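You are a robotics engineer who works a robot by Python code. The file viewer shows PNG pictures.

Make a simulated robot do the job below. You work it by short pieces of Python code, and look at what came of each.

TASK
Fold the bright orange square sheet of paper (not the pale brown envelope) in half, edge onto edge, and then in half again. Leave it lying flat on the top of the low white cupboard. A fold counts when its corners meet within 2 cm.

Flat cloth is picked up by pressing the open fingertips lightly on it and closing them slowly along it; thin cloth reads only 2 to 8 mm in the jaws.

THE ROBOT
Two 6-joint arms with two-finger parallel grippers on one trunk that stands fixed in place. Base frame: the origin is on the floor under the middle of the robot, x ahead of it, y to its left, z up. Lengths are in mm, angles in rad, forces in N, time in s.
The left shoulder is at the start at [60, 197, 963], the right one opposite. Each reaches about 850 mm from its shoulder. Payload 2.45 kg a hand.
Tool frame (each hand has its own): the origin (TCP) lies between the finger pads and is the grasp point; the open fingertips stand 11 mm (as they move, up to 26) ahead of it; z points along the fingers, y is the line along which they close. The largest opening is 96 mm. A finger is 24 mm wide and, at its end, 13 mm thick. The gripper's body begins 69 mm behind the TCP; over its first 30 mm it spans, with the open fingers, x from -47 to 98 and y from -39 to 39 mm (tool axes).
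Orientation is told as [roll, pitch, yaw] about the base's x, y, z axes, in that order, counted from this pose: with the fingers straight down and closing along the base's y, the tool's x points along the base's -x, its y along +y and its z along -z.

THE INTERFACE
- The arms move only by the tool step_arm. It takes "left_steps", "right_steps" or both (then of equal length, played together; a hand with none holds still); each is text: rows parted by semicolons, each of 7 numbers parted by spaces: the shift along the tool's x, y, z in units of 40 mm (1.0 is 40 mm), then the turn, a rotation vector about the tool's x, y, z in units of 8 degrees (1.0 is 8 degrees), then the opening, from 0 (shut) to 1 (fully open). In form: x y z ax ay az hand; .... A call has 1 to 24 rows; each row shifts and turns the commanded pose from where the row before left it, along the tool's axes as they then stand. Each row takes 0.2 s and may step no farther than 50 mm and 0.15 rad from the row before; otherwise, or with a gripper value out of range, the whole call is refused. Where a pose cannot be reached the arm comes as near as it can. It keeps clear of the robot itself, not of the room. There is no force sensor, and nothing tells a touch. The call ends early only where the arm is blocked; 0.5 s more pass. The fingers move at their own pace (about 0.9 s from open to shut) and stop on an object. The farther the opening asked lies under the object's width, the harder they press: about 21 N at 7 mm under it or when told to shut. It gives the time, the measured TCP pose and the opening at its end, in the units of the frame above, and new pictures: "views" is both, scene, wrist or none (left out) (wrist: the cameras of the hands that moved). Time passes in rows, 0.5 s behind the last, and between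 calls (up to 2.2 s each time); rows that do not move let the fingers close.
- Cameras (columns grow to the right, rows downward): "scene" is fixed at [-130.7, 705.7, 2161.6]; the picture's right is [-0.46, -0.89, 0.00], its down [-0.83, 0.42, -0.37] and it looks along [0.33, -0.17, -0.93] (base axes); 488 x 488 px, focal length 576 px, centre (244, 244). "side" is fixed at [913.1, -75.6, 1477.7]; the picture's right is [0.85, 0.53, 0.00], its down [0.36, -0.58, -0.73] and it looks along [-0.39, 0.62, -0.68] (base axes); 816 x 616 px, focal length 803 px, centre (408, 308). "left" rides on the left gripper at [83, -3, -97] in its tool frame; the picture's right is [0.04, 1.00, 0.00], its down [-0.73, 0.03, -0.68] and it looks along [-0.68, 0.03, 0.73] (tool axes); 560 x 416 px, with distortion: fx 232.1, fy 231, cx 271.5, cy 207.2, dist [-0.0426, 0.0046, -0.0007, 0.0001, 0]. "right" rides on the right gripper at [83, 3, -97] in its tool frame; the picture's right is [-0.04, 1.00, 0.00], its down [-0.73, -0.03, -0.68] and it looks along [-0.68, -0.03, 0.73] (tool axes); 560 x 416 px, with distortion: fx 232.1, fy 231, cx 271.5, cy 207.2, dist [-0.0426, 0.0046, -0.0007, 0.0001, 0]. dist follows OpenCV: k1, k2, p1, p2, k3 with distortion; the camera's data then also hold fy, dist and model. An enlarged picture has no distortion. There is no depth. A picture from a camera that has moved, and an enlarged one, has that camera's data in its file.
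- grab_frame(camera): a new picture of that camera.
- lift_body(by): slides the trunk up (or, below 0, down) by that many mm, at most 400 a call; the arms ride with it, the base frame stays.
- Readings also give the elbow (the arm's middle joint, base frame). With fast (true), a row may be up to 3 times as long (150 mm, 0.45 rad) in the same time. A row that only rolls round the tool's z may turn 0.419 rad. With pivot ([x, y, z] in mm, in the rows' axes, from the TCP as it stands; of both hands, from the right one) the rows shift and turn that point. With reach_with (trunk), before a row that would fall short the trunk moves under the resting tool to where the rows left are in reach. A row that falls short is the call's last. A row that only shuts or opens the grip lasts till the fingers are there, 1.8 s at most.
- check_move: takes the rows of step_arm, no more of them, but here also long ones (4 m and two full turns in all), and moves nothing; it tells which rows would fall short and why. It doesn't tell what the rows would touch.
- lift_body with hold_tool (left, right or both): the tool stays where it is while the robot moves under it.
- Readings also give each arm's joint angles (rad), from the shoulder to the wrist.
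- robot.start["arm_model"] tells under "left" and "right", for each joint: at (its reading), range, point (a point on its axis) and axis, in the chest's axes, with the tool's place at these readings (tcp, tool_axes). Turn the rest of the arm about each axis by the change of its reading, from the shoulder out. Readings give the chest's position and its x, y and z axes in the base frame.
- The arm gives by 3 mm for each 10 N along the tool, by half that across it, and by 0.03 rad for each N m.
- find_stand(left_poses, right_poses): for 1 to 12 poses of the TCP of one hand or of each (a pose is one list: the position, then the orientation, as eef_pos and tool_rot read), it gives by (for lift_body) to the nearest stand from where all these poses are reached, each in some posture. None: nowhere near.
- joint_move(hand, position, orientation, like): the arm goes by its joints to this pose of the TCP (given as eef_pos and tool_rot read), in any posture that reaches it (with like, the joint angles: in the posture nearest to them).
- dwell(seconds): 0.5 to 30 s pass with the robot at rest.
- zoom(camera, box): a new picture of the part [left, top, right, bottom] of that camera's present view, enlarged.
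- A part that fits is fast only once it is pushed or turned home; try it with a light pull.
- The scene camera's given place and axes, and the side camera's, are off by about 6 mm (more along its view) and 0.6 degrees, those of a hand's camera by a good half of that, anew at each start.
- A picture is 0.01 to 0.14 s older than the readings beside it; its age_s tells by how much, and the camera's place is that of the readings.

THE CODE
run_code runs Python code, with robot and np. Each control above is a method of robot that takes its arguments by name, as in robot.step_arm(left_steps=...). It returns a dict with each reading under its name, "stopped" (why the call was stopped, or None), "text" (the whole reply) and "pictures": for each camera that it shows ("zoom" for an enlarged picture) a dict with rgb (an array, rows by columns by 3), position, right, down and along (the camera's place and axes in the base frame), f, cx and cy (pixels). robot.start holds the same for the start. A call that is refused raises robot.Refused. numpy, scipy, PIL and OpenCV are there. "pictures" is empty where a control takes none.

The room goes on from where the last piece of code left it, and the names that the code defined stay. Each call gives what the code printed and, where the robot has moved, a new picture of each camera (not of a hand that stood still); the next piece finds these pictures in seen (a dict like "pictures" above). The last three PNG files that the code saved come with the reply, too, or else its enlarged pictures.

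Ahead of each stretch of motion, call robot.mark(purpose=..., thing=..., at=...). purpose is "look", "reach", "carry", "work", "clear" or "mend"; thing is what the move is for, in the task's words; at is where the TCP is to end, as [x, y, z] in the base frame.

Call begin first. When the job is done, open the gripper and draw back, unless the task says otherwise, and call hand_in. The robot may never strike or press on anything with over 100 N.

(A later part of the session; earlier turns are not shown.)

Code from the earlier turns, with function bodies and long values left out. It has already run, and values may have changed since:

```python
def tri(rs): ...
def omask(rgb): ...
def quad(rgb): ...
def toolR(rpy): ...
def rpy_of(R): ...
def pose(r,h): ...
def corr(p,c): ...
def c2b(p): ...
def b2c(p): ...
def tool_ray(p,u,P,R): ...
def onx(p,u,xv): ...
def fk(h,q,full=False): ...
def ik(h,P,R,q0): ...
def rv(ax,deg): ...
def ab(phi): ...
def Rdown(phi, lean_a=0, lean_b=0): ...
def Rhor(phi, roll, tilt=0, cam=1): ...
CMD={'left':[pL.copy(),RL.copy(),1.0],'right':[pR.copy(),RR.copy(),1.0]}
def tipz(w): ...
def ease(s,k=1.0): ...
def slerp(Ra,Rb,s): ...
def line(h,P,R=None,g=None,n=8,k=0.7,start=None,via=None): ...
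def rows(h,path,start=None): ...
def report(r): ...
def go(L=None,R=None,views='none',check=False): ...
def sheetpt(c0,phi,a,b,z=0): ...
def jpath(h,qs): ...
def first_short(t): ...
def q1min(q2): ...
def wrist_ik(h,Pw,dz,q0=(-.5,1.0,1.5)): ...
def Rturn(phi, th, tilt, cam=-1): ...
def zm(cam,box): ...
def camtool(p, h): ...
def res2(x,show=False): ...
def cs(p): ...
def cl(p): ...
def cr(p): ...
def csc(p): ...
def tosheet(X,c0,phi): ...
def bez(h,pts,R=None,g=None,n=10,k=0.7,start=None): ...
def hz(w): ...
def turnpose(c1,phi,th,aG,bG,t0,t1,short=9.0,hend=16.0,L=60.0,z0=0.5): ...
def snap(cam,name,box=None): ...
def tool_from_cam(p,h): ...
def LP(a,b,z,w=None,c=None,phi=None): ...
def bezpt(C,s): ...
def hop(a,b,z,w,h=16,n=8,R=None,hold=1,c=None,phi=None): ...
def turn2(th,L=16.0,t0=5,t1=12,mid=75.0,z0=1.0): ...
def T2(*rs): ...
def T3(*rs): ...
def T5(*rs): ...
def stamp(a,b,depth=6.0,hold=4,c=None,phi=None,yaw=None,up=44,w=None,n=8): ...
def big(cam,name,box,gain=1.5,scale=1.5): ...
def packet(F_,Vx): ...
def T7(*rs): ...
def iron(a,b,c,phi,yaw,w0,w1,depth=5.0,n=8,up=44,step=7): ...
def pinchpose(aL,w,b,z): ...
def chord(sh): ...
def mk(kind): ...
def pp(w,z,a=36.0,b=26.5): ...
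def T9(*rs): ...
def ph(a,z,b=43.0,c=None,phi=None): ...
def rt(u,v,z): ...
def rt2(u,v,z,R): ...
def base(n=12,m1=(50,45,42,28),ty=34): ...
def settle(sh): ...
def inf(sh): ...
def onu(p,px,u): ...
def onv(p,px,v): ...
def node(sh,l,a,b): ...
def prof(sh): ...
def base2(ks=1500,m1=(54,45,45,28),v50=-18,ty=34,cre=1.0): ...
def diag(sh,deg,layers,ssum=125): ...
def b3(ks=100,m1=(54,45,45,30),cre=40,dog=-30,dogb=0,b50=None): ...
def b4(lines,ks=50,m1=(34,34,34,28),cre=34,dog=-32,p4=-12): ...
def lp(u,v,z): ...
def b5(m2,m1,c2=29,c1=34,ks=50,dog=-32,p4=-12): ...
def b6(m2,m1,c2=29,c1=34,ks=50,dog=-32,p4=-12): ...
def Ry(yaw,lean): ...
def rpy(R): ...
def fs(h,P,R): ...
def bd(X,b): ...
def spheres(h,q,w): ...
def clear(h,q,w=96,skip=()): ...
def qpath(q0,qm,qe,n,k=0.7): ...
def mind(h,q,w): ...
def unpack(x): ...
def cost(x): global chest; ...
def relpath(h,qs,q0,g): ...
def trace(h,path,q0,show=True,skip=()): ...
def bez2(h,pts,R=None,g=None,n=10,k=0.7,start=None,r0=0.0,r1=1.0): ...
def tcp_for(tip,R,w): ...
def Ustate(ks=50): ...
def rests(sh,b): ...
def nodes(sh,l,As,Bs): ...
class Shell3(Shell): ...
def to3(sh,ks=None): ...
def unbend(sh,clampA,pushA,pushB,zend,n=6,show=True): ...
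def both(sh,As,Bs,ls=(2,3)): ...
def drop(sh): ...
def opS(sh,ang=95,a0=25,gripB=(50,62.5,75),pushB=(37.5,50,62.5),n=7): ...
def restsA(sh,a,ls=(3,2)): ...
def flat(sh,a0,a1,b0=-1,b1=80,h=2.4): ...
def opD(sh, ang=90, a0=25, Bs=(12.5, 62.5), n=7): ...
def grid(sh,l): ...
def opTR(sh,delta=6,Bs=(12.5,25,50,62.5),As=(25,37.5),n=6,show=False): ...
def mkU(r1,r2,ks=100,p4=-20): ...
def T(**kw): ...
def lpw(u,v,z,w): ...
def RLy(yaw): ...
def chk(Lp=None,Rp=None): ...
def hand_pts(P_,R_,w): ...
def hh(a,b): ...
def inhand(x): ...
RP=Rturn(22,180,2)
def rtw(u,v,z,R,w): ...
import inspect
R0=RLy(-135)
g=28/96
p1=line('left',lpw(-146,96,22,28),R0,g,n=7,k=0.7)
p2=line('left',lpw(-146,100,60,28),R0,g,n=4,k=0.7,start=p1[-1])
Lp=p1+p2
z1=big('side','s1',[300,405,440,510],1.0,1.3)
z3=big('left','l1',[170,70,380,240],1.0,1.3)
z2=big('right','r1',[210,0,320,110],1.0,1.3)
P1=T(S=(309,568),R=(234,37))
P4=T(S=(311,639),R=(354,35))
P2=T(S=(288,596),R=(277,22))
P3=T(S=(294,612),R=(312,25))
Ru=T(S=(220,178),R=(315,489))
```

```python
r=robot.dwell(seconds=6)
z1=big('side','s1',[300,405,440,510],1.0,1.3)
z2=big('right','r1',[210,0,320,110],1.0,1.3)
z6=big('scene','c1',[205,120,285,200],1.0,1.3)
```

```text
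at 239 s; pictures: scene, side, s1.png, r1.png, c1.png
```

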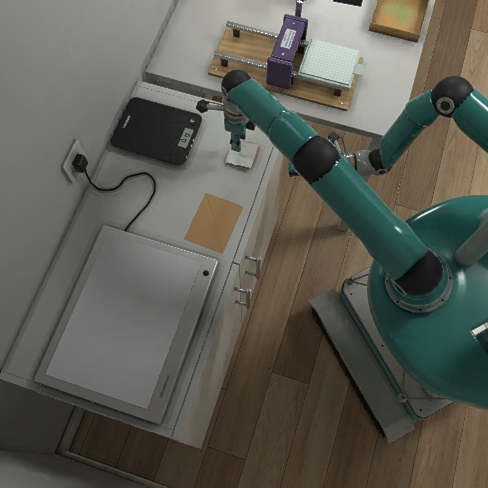

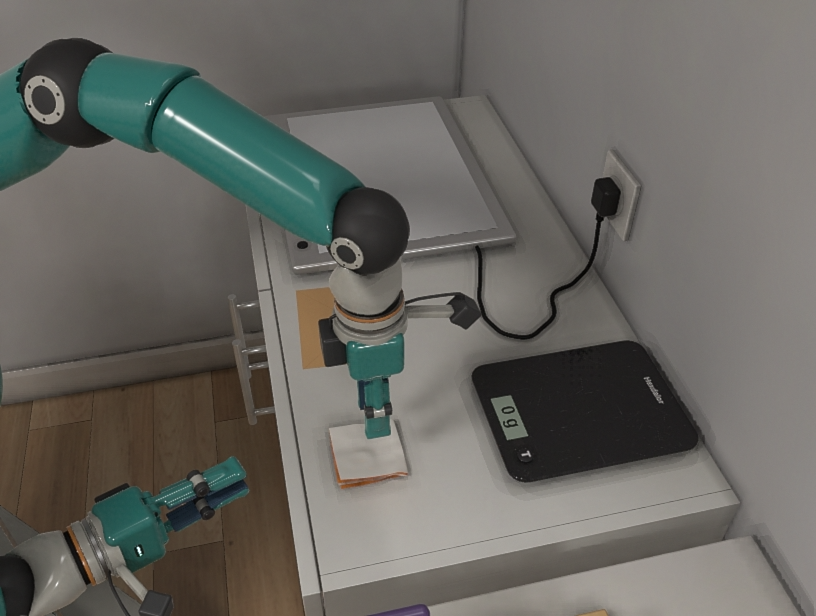

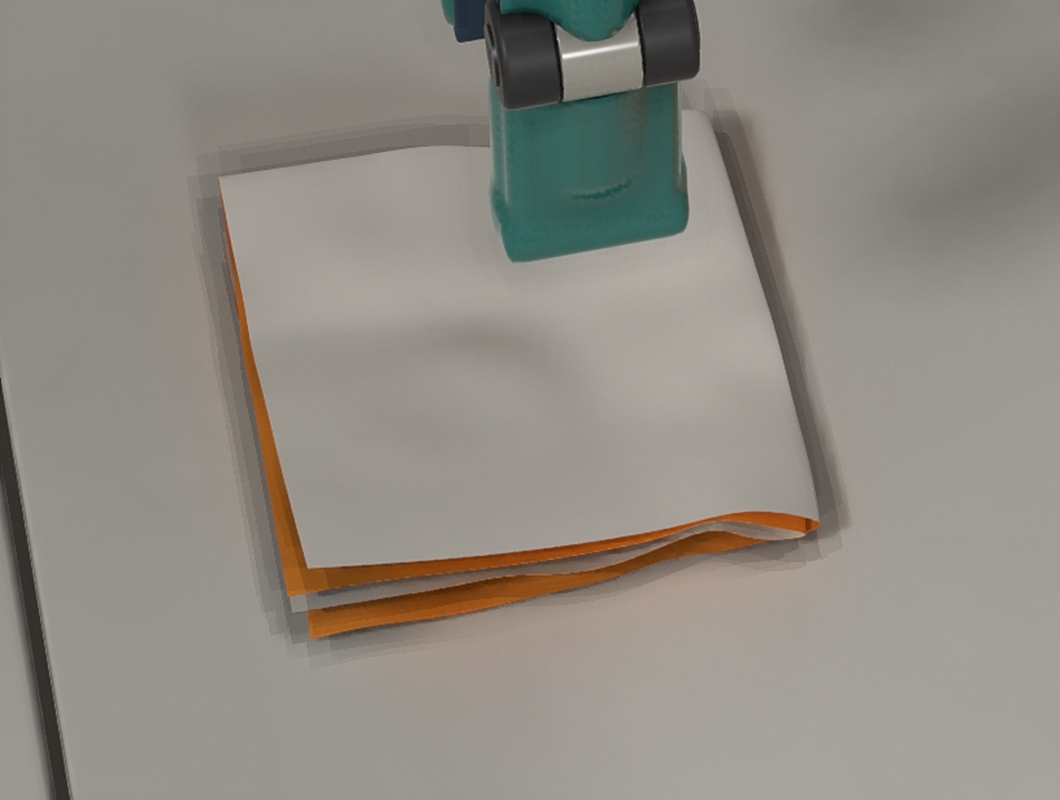

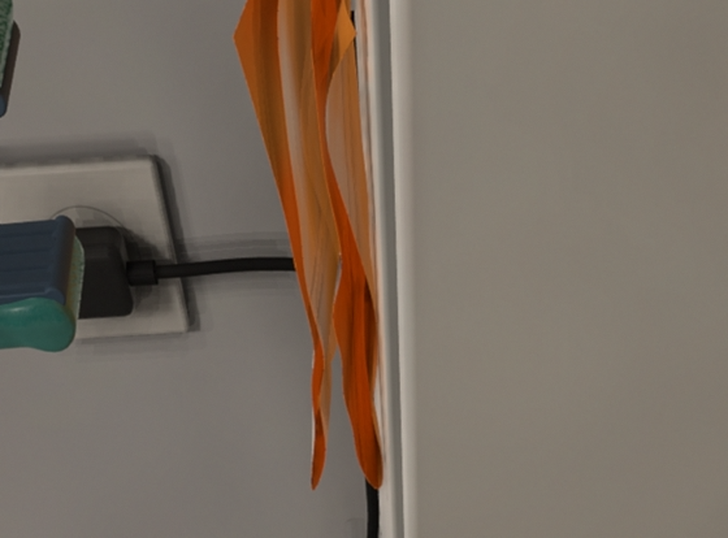

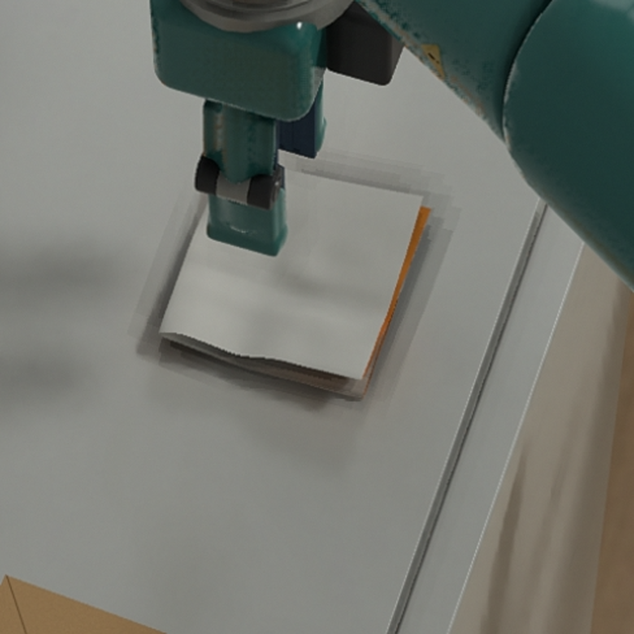

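```python
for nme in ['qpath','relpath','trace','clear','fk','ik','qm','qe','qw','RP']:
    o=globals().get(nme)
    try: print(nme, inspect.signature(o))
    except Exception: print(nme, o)
st=robot.start
print([k for k in st.keys()])
for h in ['left','right']:
    for k in st:
        if h in k and k!='text': print(k, st[k])
print(st['text'][:1500])
```

```text
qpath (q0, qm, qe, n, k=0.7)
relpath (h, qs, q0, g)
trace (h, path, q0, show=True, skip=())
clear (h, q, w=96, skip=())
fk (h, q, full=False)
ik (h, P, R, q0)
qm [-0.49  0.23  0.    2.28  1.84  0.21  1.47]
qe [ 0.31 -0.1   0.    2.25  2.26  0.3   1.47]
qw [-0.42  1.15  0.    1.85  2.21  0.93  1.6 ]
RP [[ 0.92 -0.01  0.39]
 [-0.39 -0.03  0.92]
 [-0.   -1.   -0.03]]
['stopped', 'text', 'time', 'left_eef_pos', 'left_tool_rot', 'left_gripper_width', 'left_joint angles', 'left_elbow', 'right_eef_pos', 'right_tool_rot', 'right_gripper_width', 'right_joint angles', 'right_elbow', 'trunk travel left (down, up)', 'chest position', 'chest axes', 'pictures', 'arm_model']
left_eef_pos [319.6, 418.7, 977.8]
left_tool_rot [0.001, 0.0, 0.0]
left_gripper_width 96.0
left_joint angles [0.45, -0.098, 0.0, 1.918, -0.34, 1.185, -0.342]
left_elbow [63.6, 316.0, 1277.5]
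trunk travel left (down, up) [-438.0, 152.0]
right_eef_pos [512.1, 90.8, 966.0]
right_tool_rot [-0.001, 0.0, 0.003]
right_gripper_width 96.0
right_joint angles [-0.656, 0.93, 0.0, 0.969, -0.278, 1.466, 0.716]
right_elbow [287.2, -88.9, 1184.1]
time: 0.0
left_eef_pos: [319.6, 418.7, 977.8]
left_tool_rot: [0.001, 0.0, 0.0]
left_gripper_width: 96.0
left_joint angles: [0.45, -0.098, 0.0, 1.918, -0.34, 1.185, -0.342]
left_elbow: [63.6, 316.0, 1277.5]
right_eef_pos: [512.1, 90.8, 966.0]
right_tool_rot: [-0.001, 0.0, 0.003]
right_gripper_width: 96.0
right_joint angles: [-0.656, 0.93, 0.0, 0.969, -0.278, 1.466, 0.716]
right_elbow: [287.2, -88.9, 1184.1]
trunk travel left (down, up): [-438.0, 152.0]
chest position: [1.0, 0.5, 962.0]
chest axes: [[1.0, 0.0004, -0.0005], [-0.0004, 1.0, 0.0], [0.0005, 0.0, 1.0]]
at 239 s; pictures: none, as the robot has not moved
```

```python
q0=np.array([-0.42,1.38,0.,1.76,2.42,1.22,1.43])
Pr=CMD['right'][0]; 
LpF=line('left',lpw(-170,70,170,96),R0,1.0,n=8,k=0.7)
for d,dz,yaw in [(60,0,22),(60,20,22),(60,20,30),(50,30,30),(70,30,35)]:
    Rn=Rturn(yaw,180,2)
    Pn=Pr-RP[:,2]*d+np.array([0,0,dz])
    Rp_=line('right',Pn,Rn,1.0,n=8,k=0.7)
    print(d,dz,yaw,np.round(b2c(Pn),1))
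    ok=chk(LpF,Rp_)
    if ok:
        try: print(trace('right',Rp_,q0,show=False))
        except Exception as e: print('tr',e)
```

```text
60 0 22 [-117.8 -127.7    6. ]
every row is in reach
[array([-0.41,  1.38,  0.  ,  1.79,  2.41,  1.23,  1.41]), array([-0.4 ,  1.37,  0.  ,  1.81,  2.41,  1.25,  1.4 ]), array([-0.38,  1.36,  0.  ,  1.84,  2.39,  1.26,  1.38]), array([-0.36,  1.35,  0.  ,  1.88,  2.38,  1.27,  1.37]), array([-0.34,  1.34,  0.  ,  1.91,  2.37,  1.29,  1.35]), array([-0.33,  1.33,  0.  ,  1.94,  2.35,  1.3 ,  1.34]), array([-0.31,  1.32,  0.  ,  1.96,  2.34,  1.31,  1.32]), array([-0.3 ,  1.32,  0.  ,  1.97,  2.33,  1.31,  1.32])]
60 20 22 [-117.8 -127.7   26. ]
every row is in reach
[array([-0.41,  1.38,  0.  ,  1.79,  2.41,  1.23,  1.41]), array([-0.4 ,  1.36,  0.  ,  1.82,  2.41,  1.24,  1.4 ]), array([-0.39,  1.34,  0.  ,  1.86,  2.4 ,  1.26,  1.39]), array([-0.37,  1.32,  0.  ,  1.9 ,  2.39,  1.27,  1.37]), array([-0.36,  1.3 ,  0.  ,  1.93,  2.38,  1.28,  1.36]), array([-0.34,  1.28,  0.  ,  1.97,  2.36,  1.29,  1.35]), array([-0.33,  1.27,  0.  ,  1.99,  2.35,  1.3 ,  1.34]), array([-0.32,  1.26,  0.  ,  2.01,  2.35,  1.3 ,  1.33])]
60 20 30 [-117.8 -127.7   26. ]
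every row is in reach
[array([-0.41,  1.38,  0.  ,  1.79,  2.4 ,  1.23,  1.42]), array([-0.39,  1.36,  0.  ,  1.81,  2.37,  1.23,  1.42]), array([-0.37,  1.34,  0.  ,  1.83,  2.32,  1.23,  1.42]), array([-0.34,  1.32,  0.  ,  1.86,  2.28,  1.23,  1.43]), array([-0.32,  1.3 ,  0.  ,  1.88,  2.23,  1.22,  1.43]), array([-0.3 ,  1.28,  0.  ,  1.9 ,  2.19,  1.22,  1.44]), array([-0.28,  1.26,  0.  ,  1.92,  2.15,  1.22,  1.44]), array([-0.27,  1.25,  0.  ,  1.93,  2.13,  1.22,  1.44])]
50 30 30 [-121.5 -118.4   35.7]
every row is in reach
[array([-0.41,  1.37,  0.  ,  1.78,  2.4 ,  1.23,  1.42]), array([-0.39,  1.36,  0.  ,  1.8 ,  2.37,  1.22,  1.42]), array([-0.38,  1.33,  0.  ,  1.83,  2.33,  1.22,  1.43]), array([-0.36,  1.31,  0.  ,  1.85,  2.29,  1.22,  1.44]), array([-0.34,  1.29,  0.  ,  1.87,  2.24,  1.21,  1.45]), array([-0.32,  1.26,  0.  ,  1.89,  2.2 ,  1.21,  1.46]), array([-0.31,  1.25,  0.  ,  1.9 ,  2.17,  1.2 ,  1.46]), array([-0.3 ,  1.24,  0.  ,  1.91,  2.15,  1.2 ,  1.47])]
70 30 35 [-114.1 -137.    36.4]
every row is in reach
[array([-0.4 ,  1.37,  0.  ,  1.79,  2.39,  1.22,  1.42]), array([-0.38,  1.35,  0.  ,  1.81,  2.34,  1.22,  1.43]), array([-0.35,  1.33,  0.  ,  1.83,  2.28,  1.22,  1.44]), array([-0.32,  1.3 ,  0.  ,  1.86,  2.2 ,  1.21,  1.46]), array([-0.29,  1.27,  0.  ,  1.88,  2.13,  1.2 ,  1.48]), array([-0.27,  1.24,  0.  ,  1.89,  2.07,  1.19,  1.5 ]), array([-0.25,  1.23,  0.  ,  1.9 ,  2.02,  1.19,  1.51]), array([-0.24,  1.21,  0.  ,  1.91,  1.99,  1.18,  1.52])]
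at 239 s; pictures: scene, side
```

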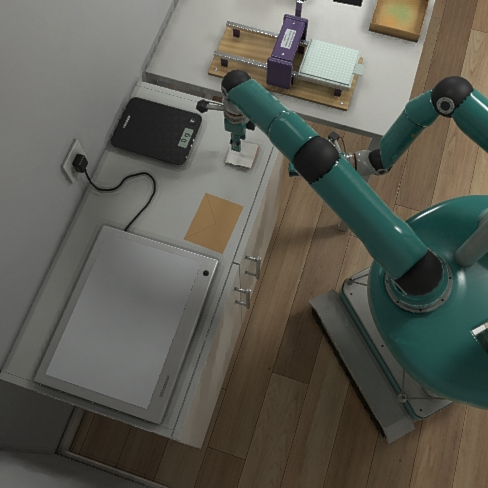

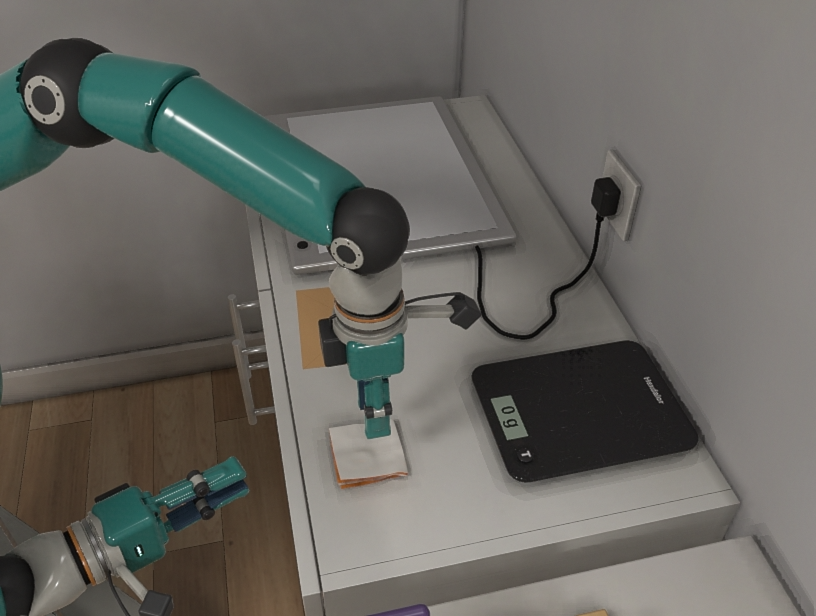

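```python
print('now',clear('right',q0,16))
for d,dz,yaw,du in [(60,0,22,0),(60,20,22,0),(50,20,22,-10),(50,20,22,-20),(40,10,22,-10)]:
    Rn=Rturn(yaw,180,2)
    Pn=c2b(b2c(Pr-RP[:,2]*d)+np.array([du,0,dz]))
    Rp_=line('right',Pn,Rn,1.0,n=8,k=0.7)
    print(d,dz,yaw,du,np.round(b2c(Pn),1), chk(LpF,Rp_))
    qs=trace('right',Rp_,q0,show=False)
    print('  ',clear('right',qs[-1],96))
```

```text
now (21, 'table', 'cam')
every row is in reach
60 0 22 0 [-117.8 -127.7    6. ] True
   (0, 'table', 'cam')
every row is in reach
60 20 22 0 [-117.8 -127.7   26. ] True
   (11, 'table', 'cam')
every row is in reach
50 20 22 -10 [-131.5 -118.4   25.7] True
   (21, 'table', 'cam')
every row is in reach
50 20 22 -20 [-141.5 -118.4   25.7] True
   (30, 'table', 'cam')
every row is in reach
40 10 22 -10 [-135.3 -109.2   15.3] True
   (20, 'table', 'cam')
at 239 s; pictures: scene, side
```

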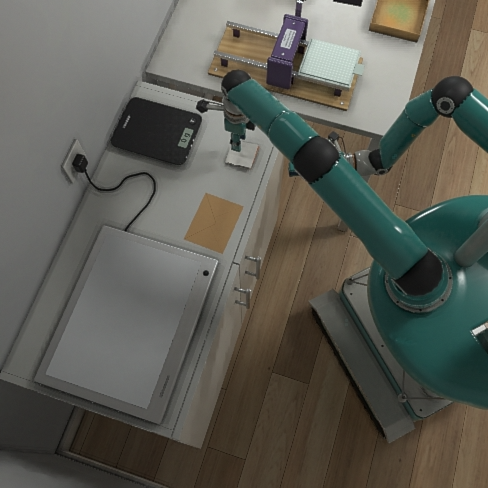

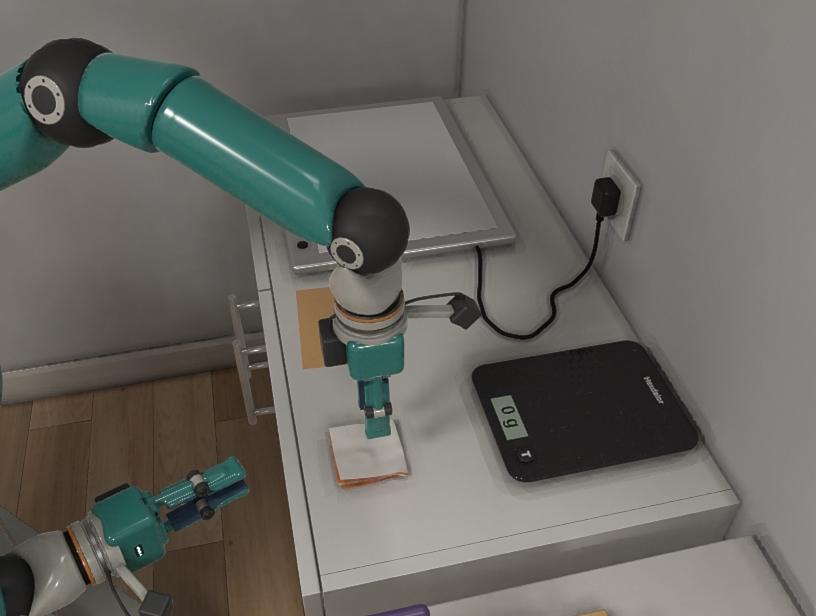

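```python
Pn=c2b(b2c(Pr-RP[:,2]*50)+np.array([-20,0,20]))
RpF=line('right',Pn,RP,1.0,n=8,k=0.7)
qs=trace('right',RpF,q0,show=False)
cl_=[clear('right',q,96)[0] for q in qs]; print(cl_)
if chk(LpF,RpF) and min(cl_)>=15:
    robot.mark(purpose="clear",thing="folded orange sheet of paper",at=[float(x) for x in LpF[-1][0]])
    r=go(LpF,RpF)
z1=big('side','s1',[300,405,440,510],1.0,1.3)
z3=big('left','l1',[200,90,360,220],1.0,1.3)
z2=big('right','r1',[215,10,305,110],1.0,1.3)
```

```text
[22, 23, 23, 25, 26, 28, 29, 30]
every row is in reach
left tcp [-171.3    68.95  181.8 ] err [-1.3  -1.05 -0.49] rot err [   0.01    0.39 -135.1 ] w 95.7 tip [-171.33   69.    170.68] q [ 0.16  0.61  0.    1.13 -0.36  1.36 -2.45]
right tcp [-142.67 -116.39   26.8 ] err [-1.12  2.03  1.15] rot err [-50.11 125.34  -4.83] w 96.2 tip [-146.68 -106.26   26.43] q [-0.41  1.28  0.    2.    2.44  1.32  1.33]
t 241.7 stopped None chest [-0.3, -1.8, 960.5]
at 242 s; pictures: scene, right, left, side, s1.png, l1.png, r1.png
```

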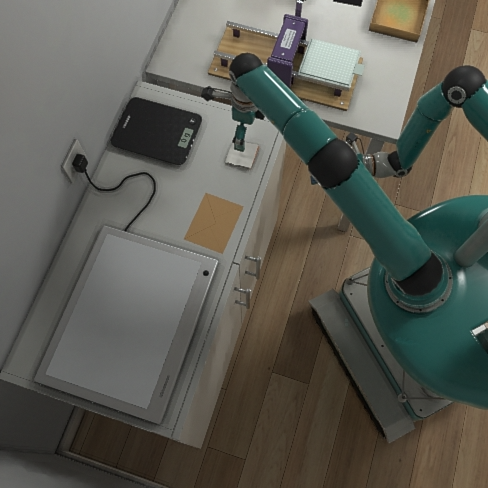

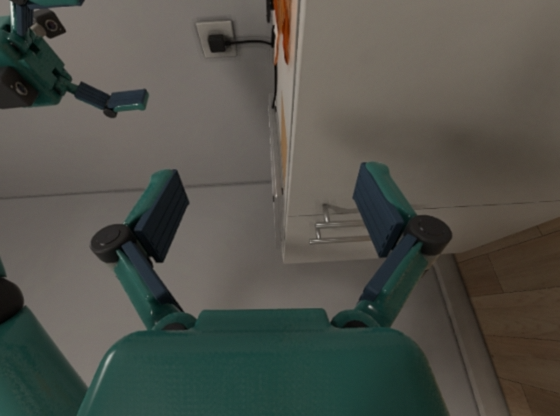

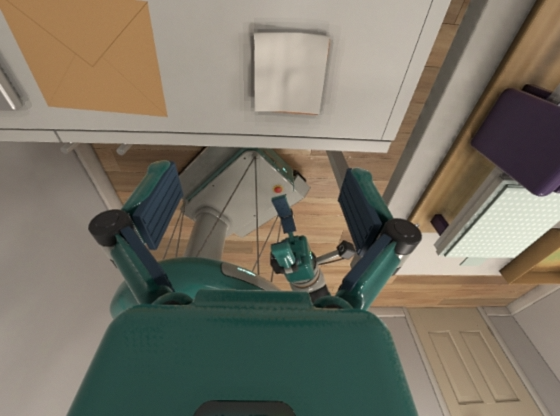

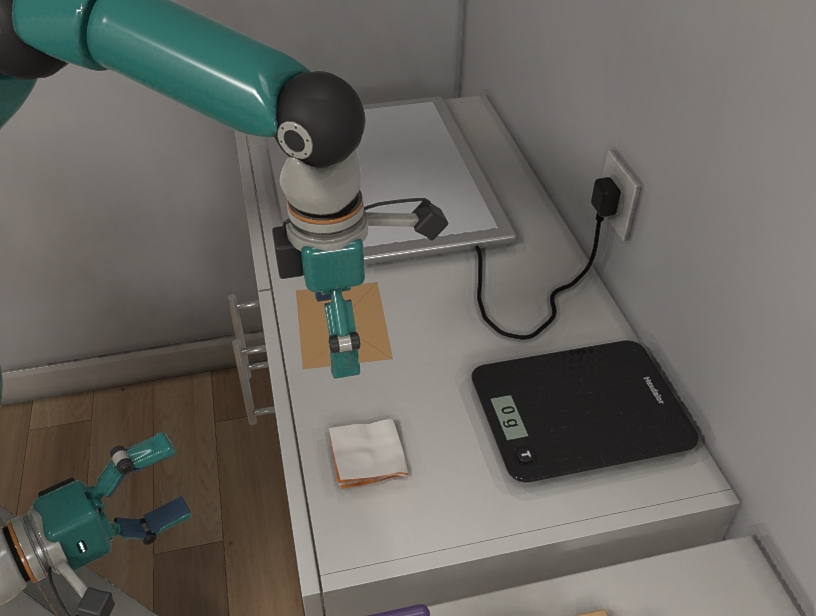

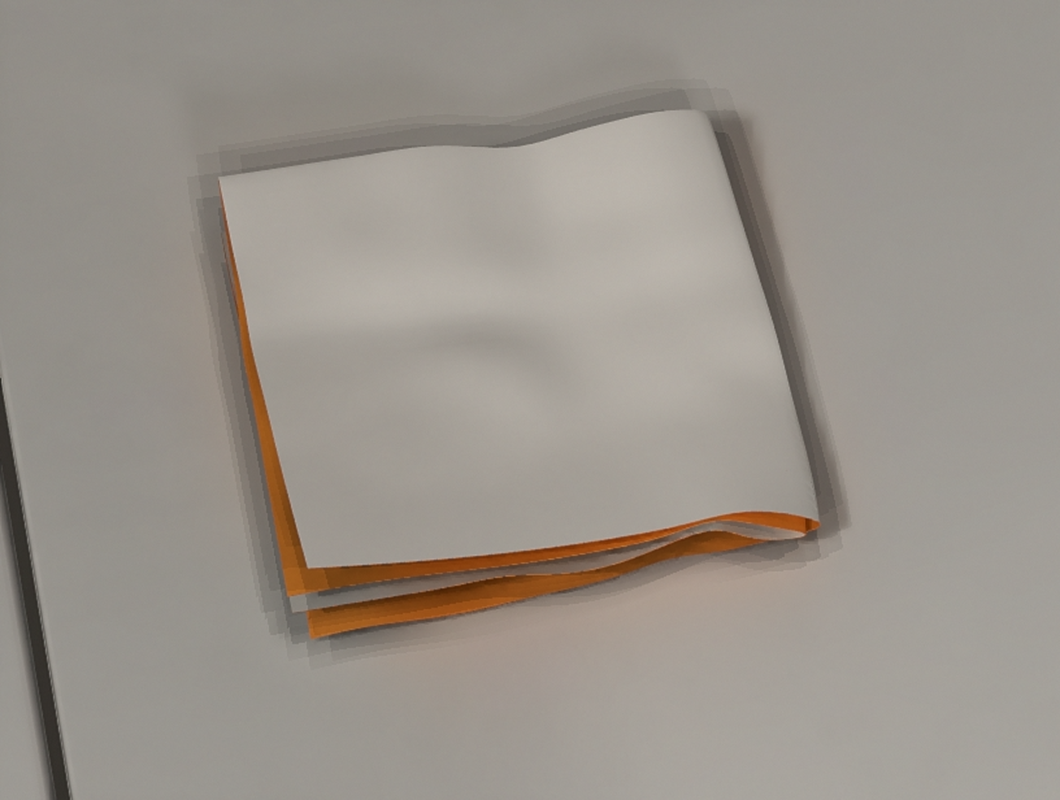

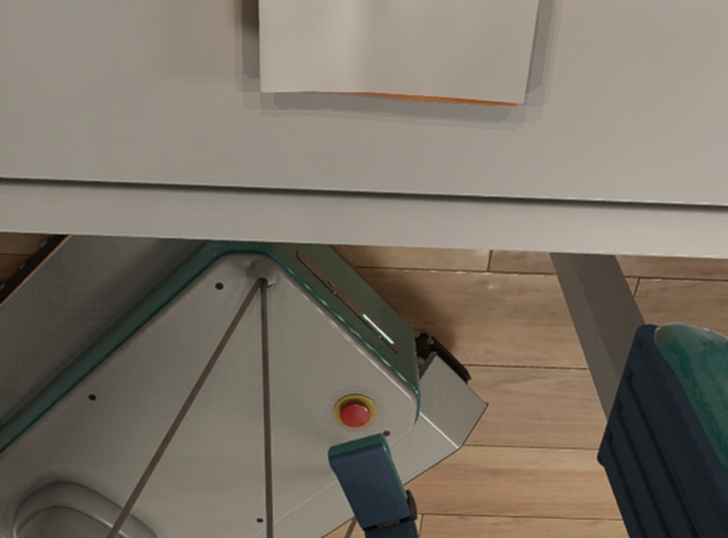

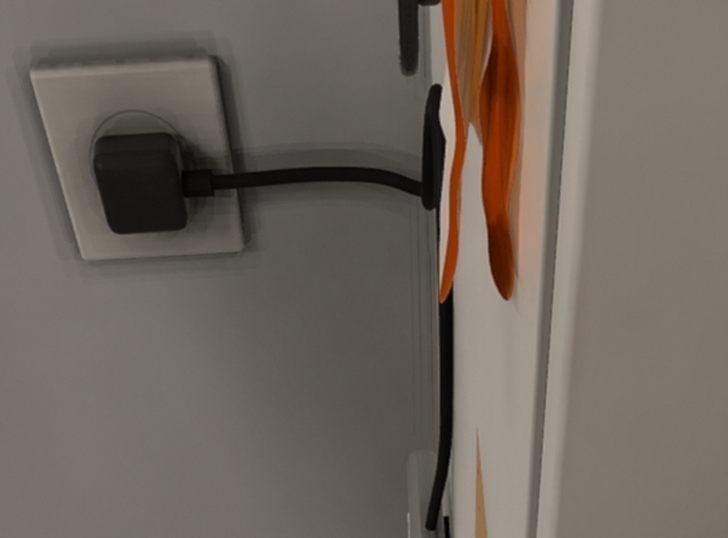

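```python
s=1.3
S=cs(z1);Rr=cr(z2)
Ru=T(S=(220,178),R=(443,303)); print('rear up',Ru)
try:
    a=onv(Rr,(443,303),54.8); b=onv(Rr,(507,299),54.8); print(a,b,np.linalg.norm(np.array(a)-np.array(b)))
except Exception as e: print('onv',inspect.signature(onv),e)
print('P1-P4',np.linalg.norm(P1[0]-P4[0]))
from PIL import Image
A=robot.start['pictures']; B=robot.grab_frame(camera='scene')['pictures']; C=robot.grab_frame(camera='side')['pictures']
Image.fromarray(np.hstack([A['scene']['rgb'],B['scene']['rgb']]).astype(np.uint8)).resize((1464,732)).save('cmp1.png')
Image.fromarray(np.hstack([A['side']['rgb'],C['side']['rgb']]).astype(np.uint8)).save('cmp2.png')
```

```text
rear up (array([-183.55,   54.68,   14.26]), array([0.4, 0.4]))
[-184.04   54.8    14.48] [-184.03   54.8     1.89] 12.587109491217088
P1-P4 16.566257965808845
at 242 s; pictures: cmp1.png, cmp2.png
```

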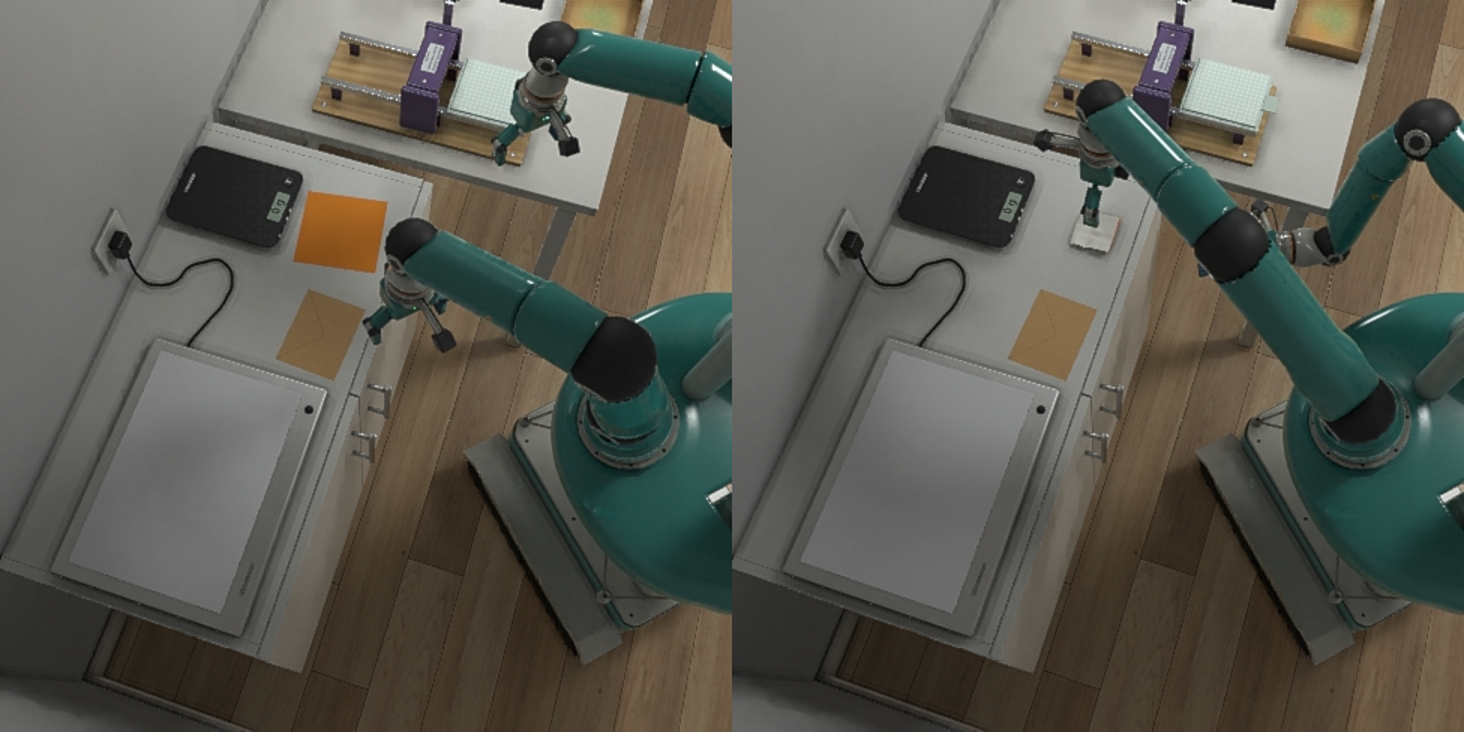

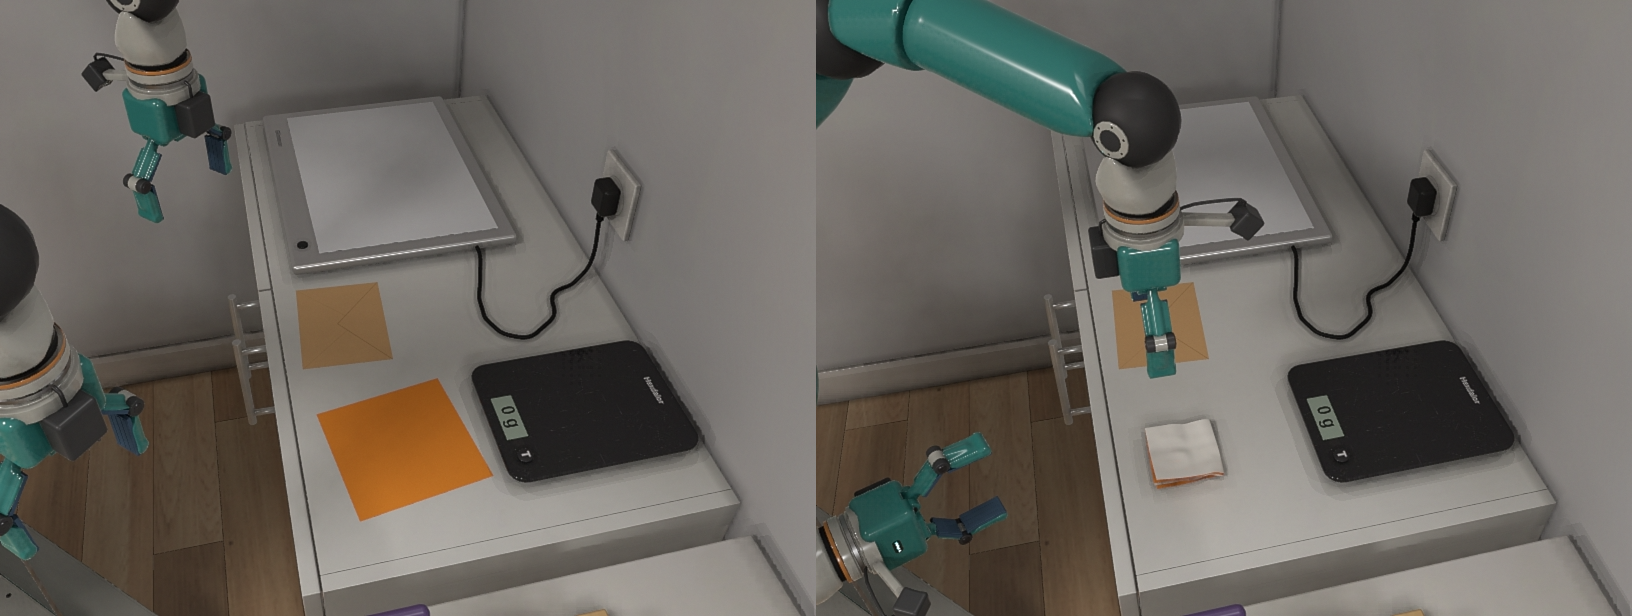

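Request:
hand_in()

```text
Handed in.
```

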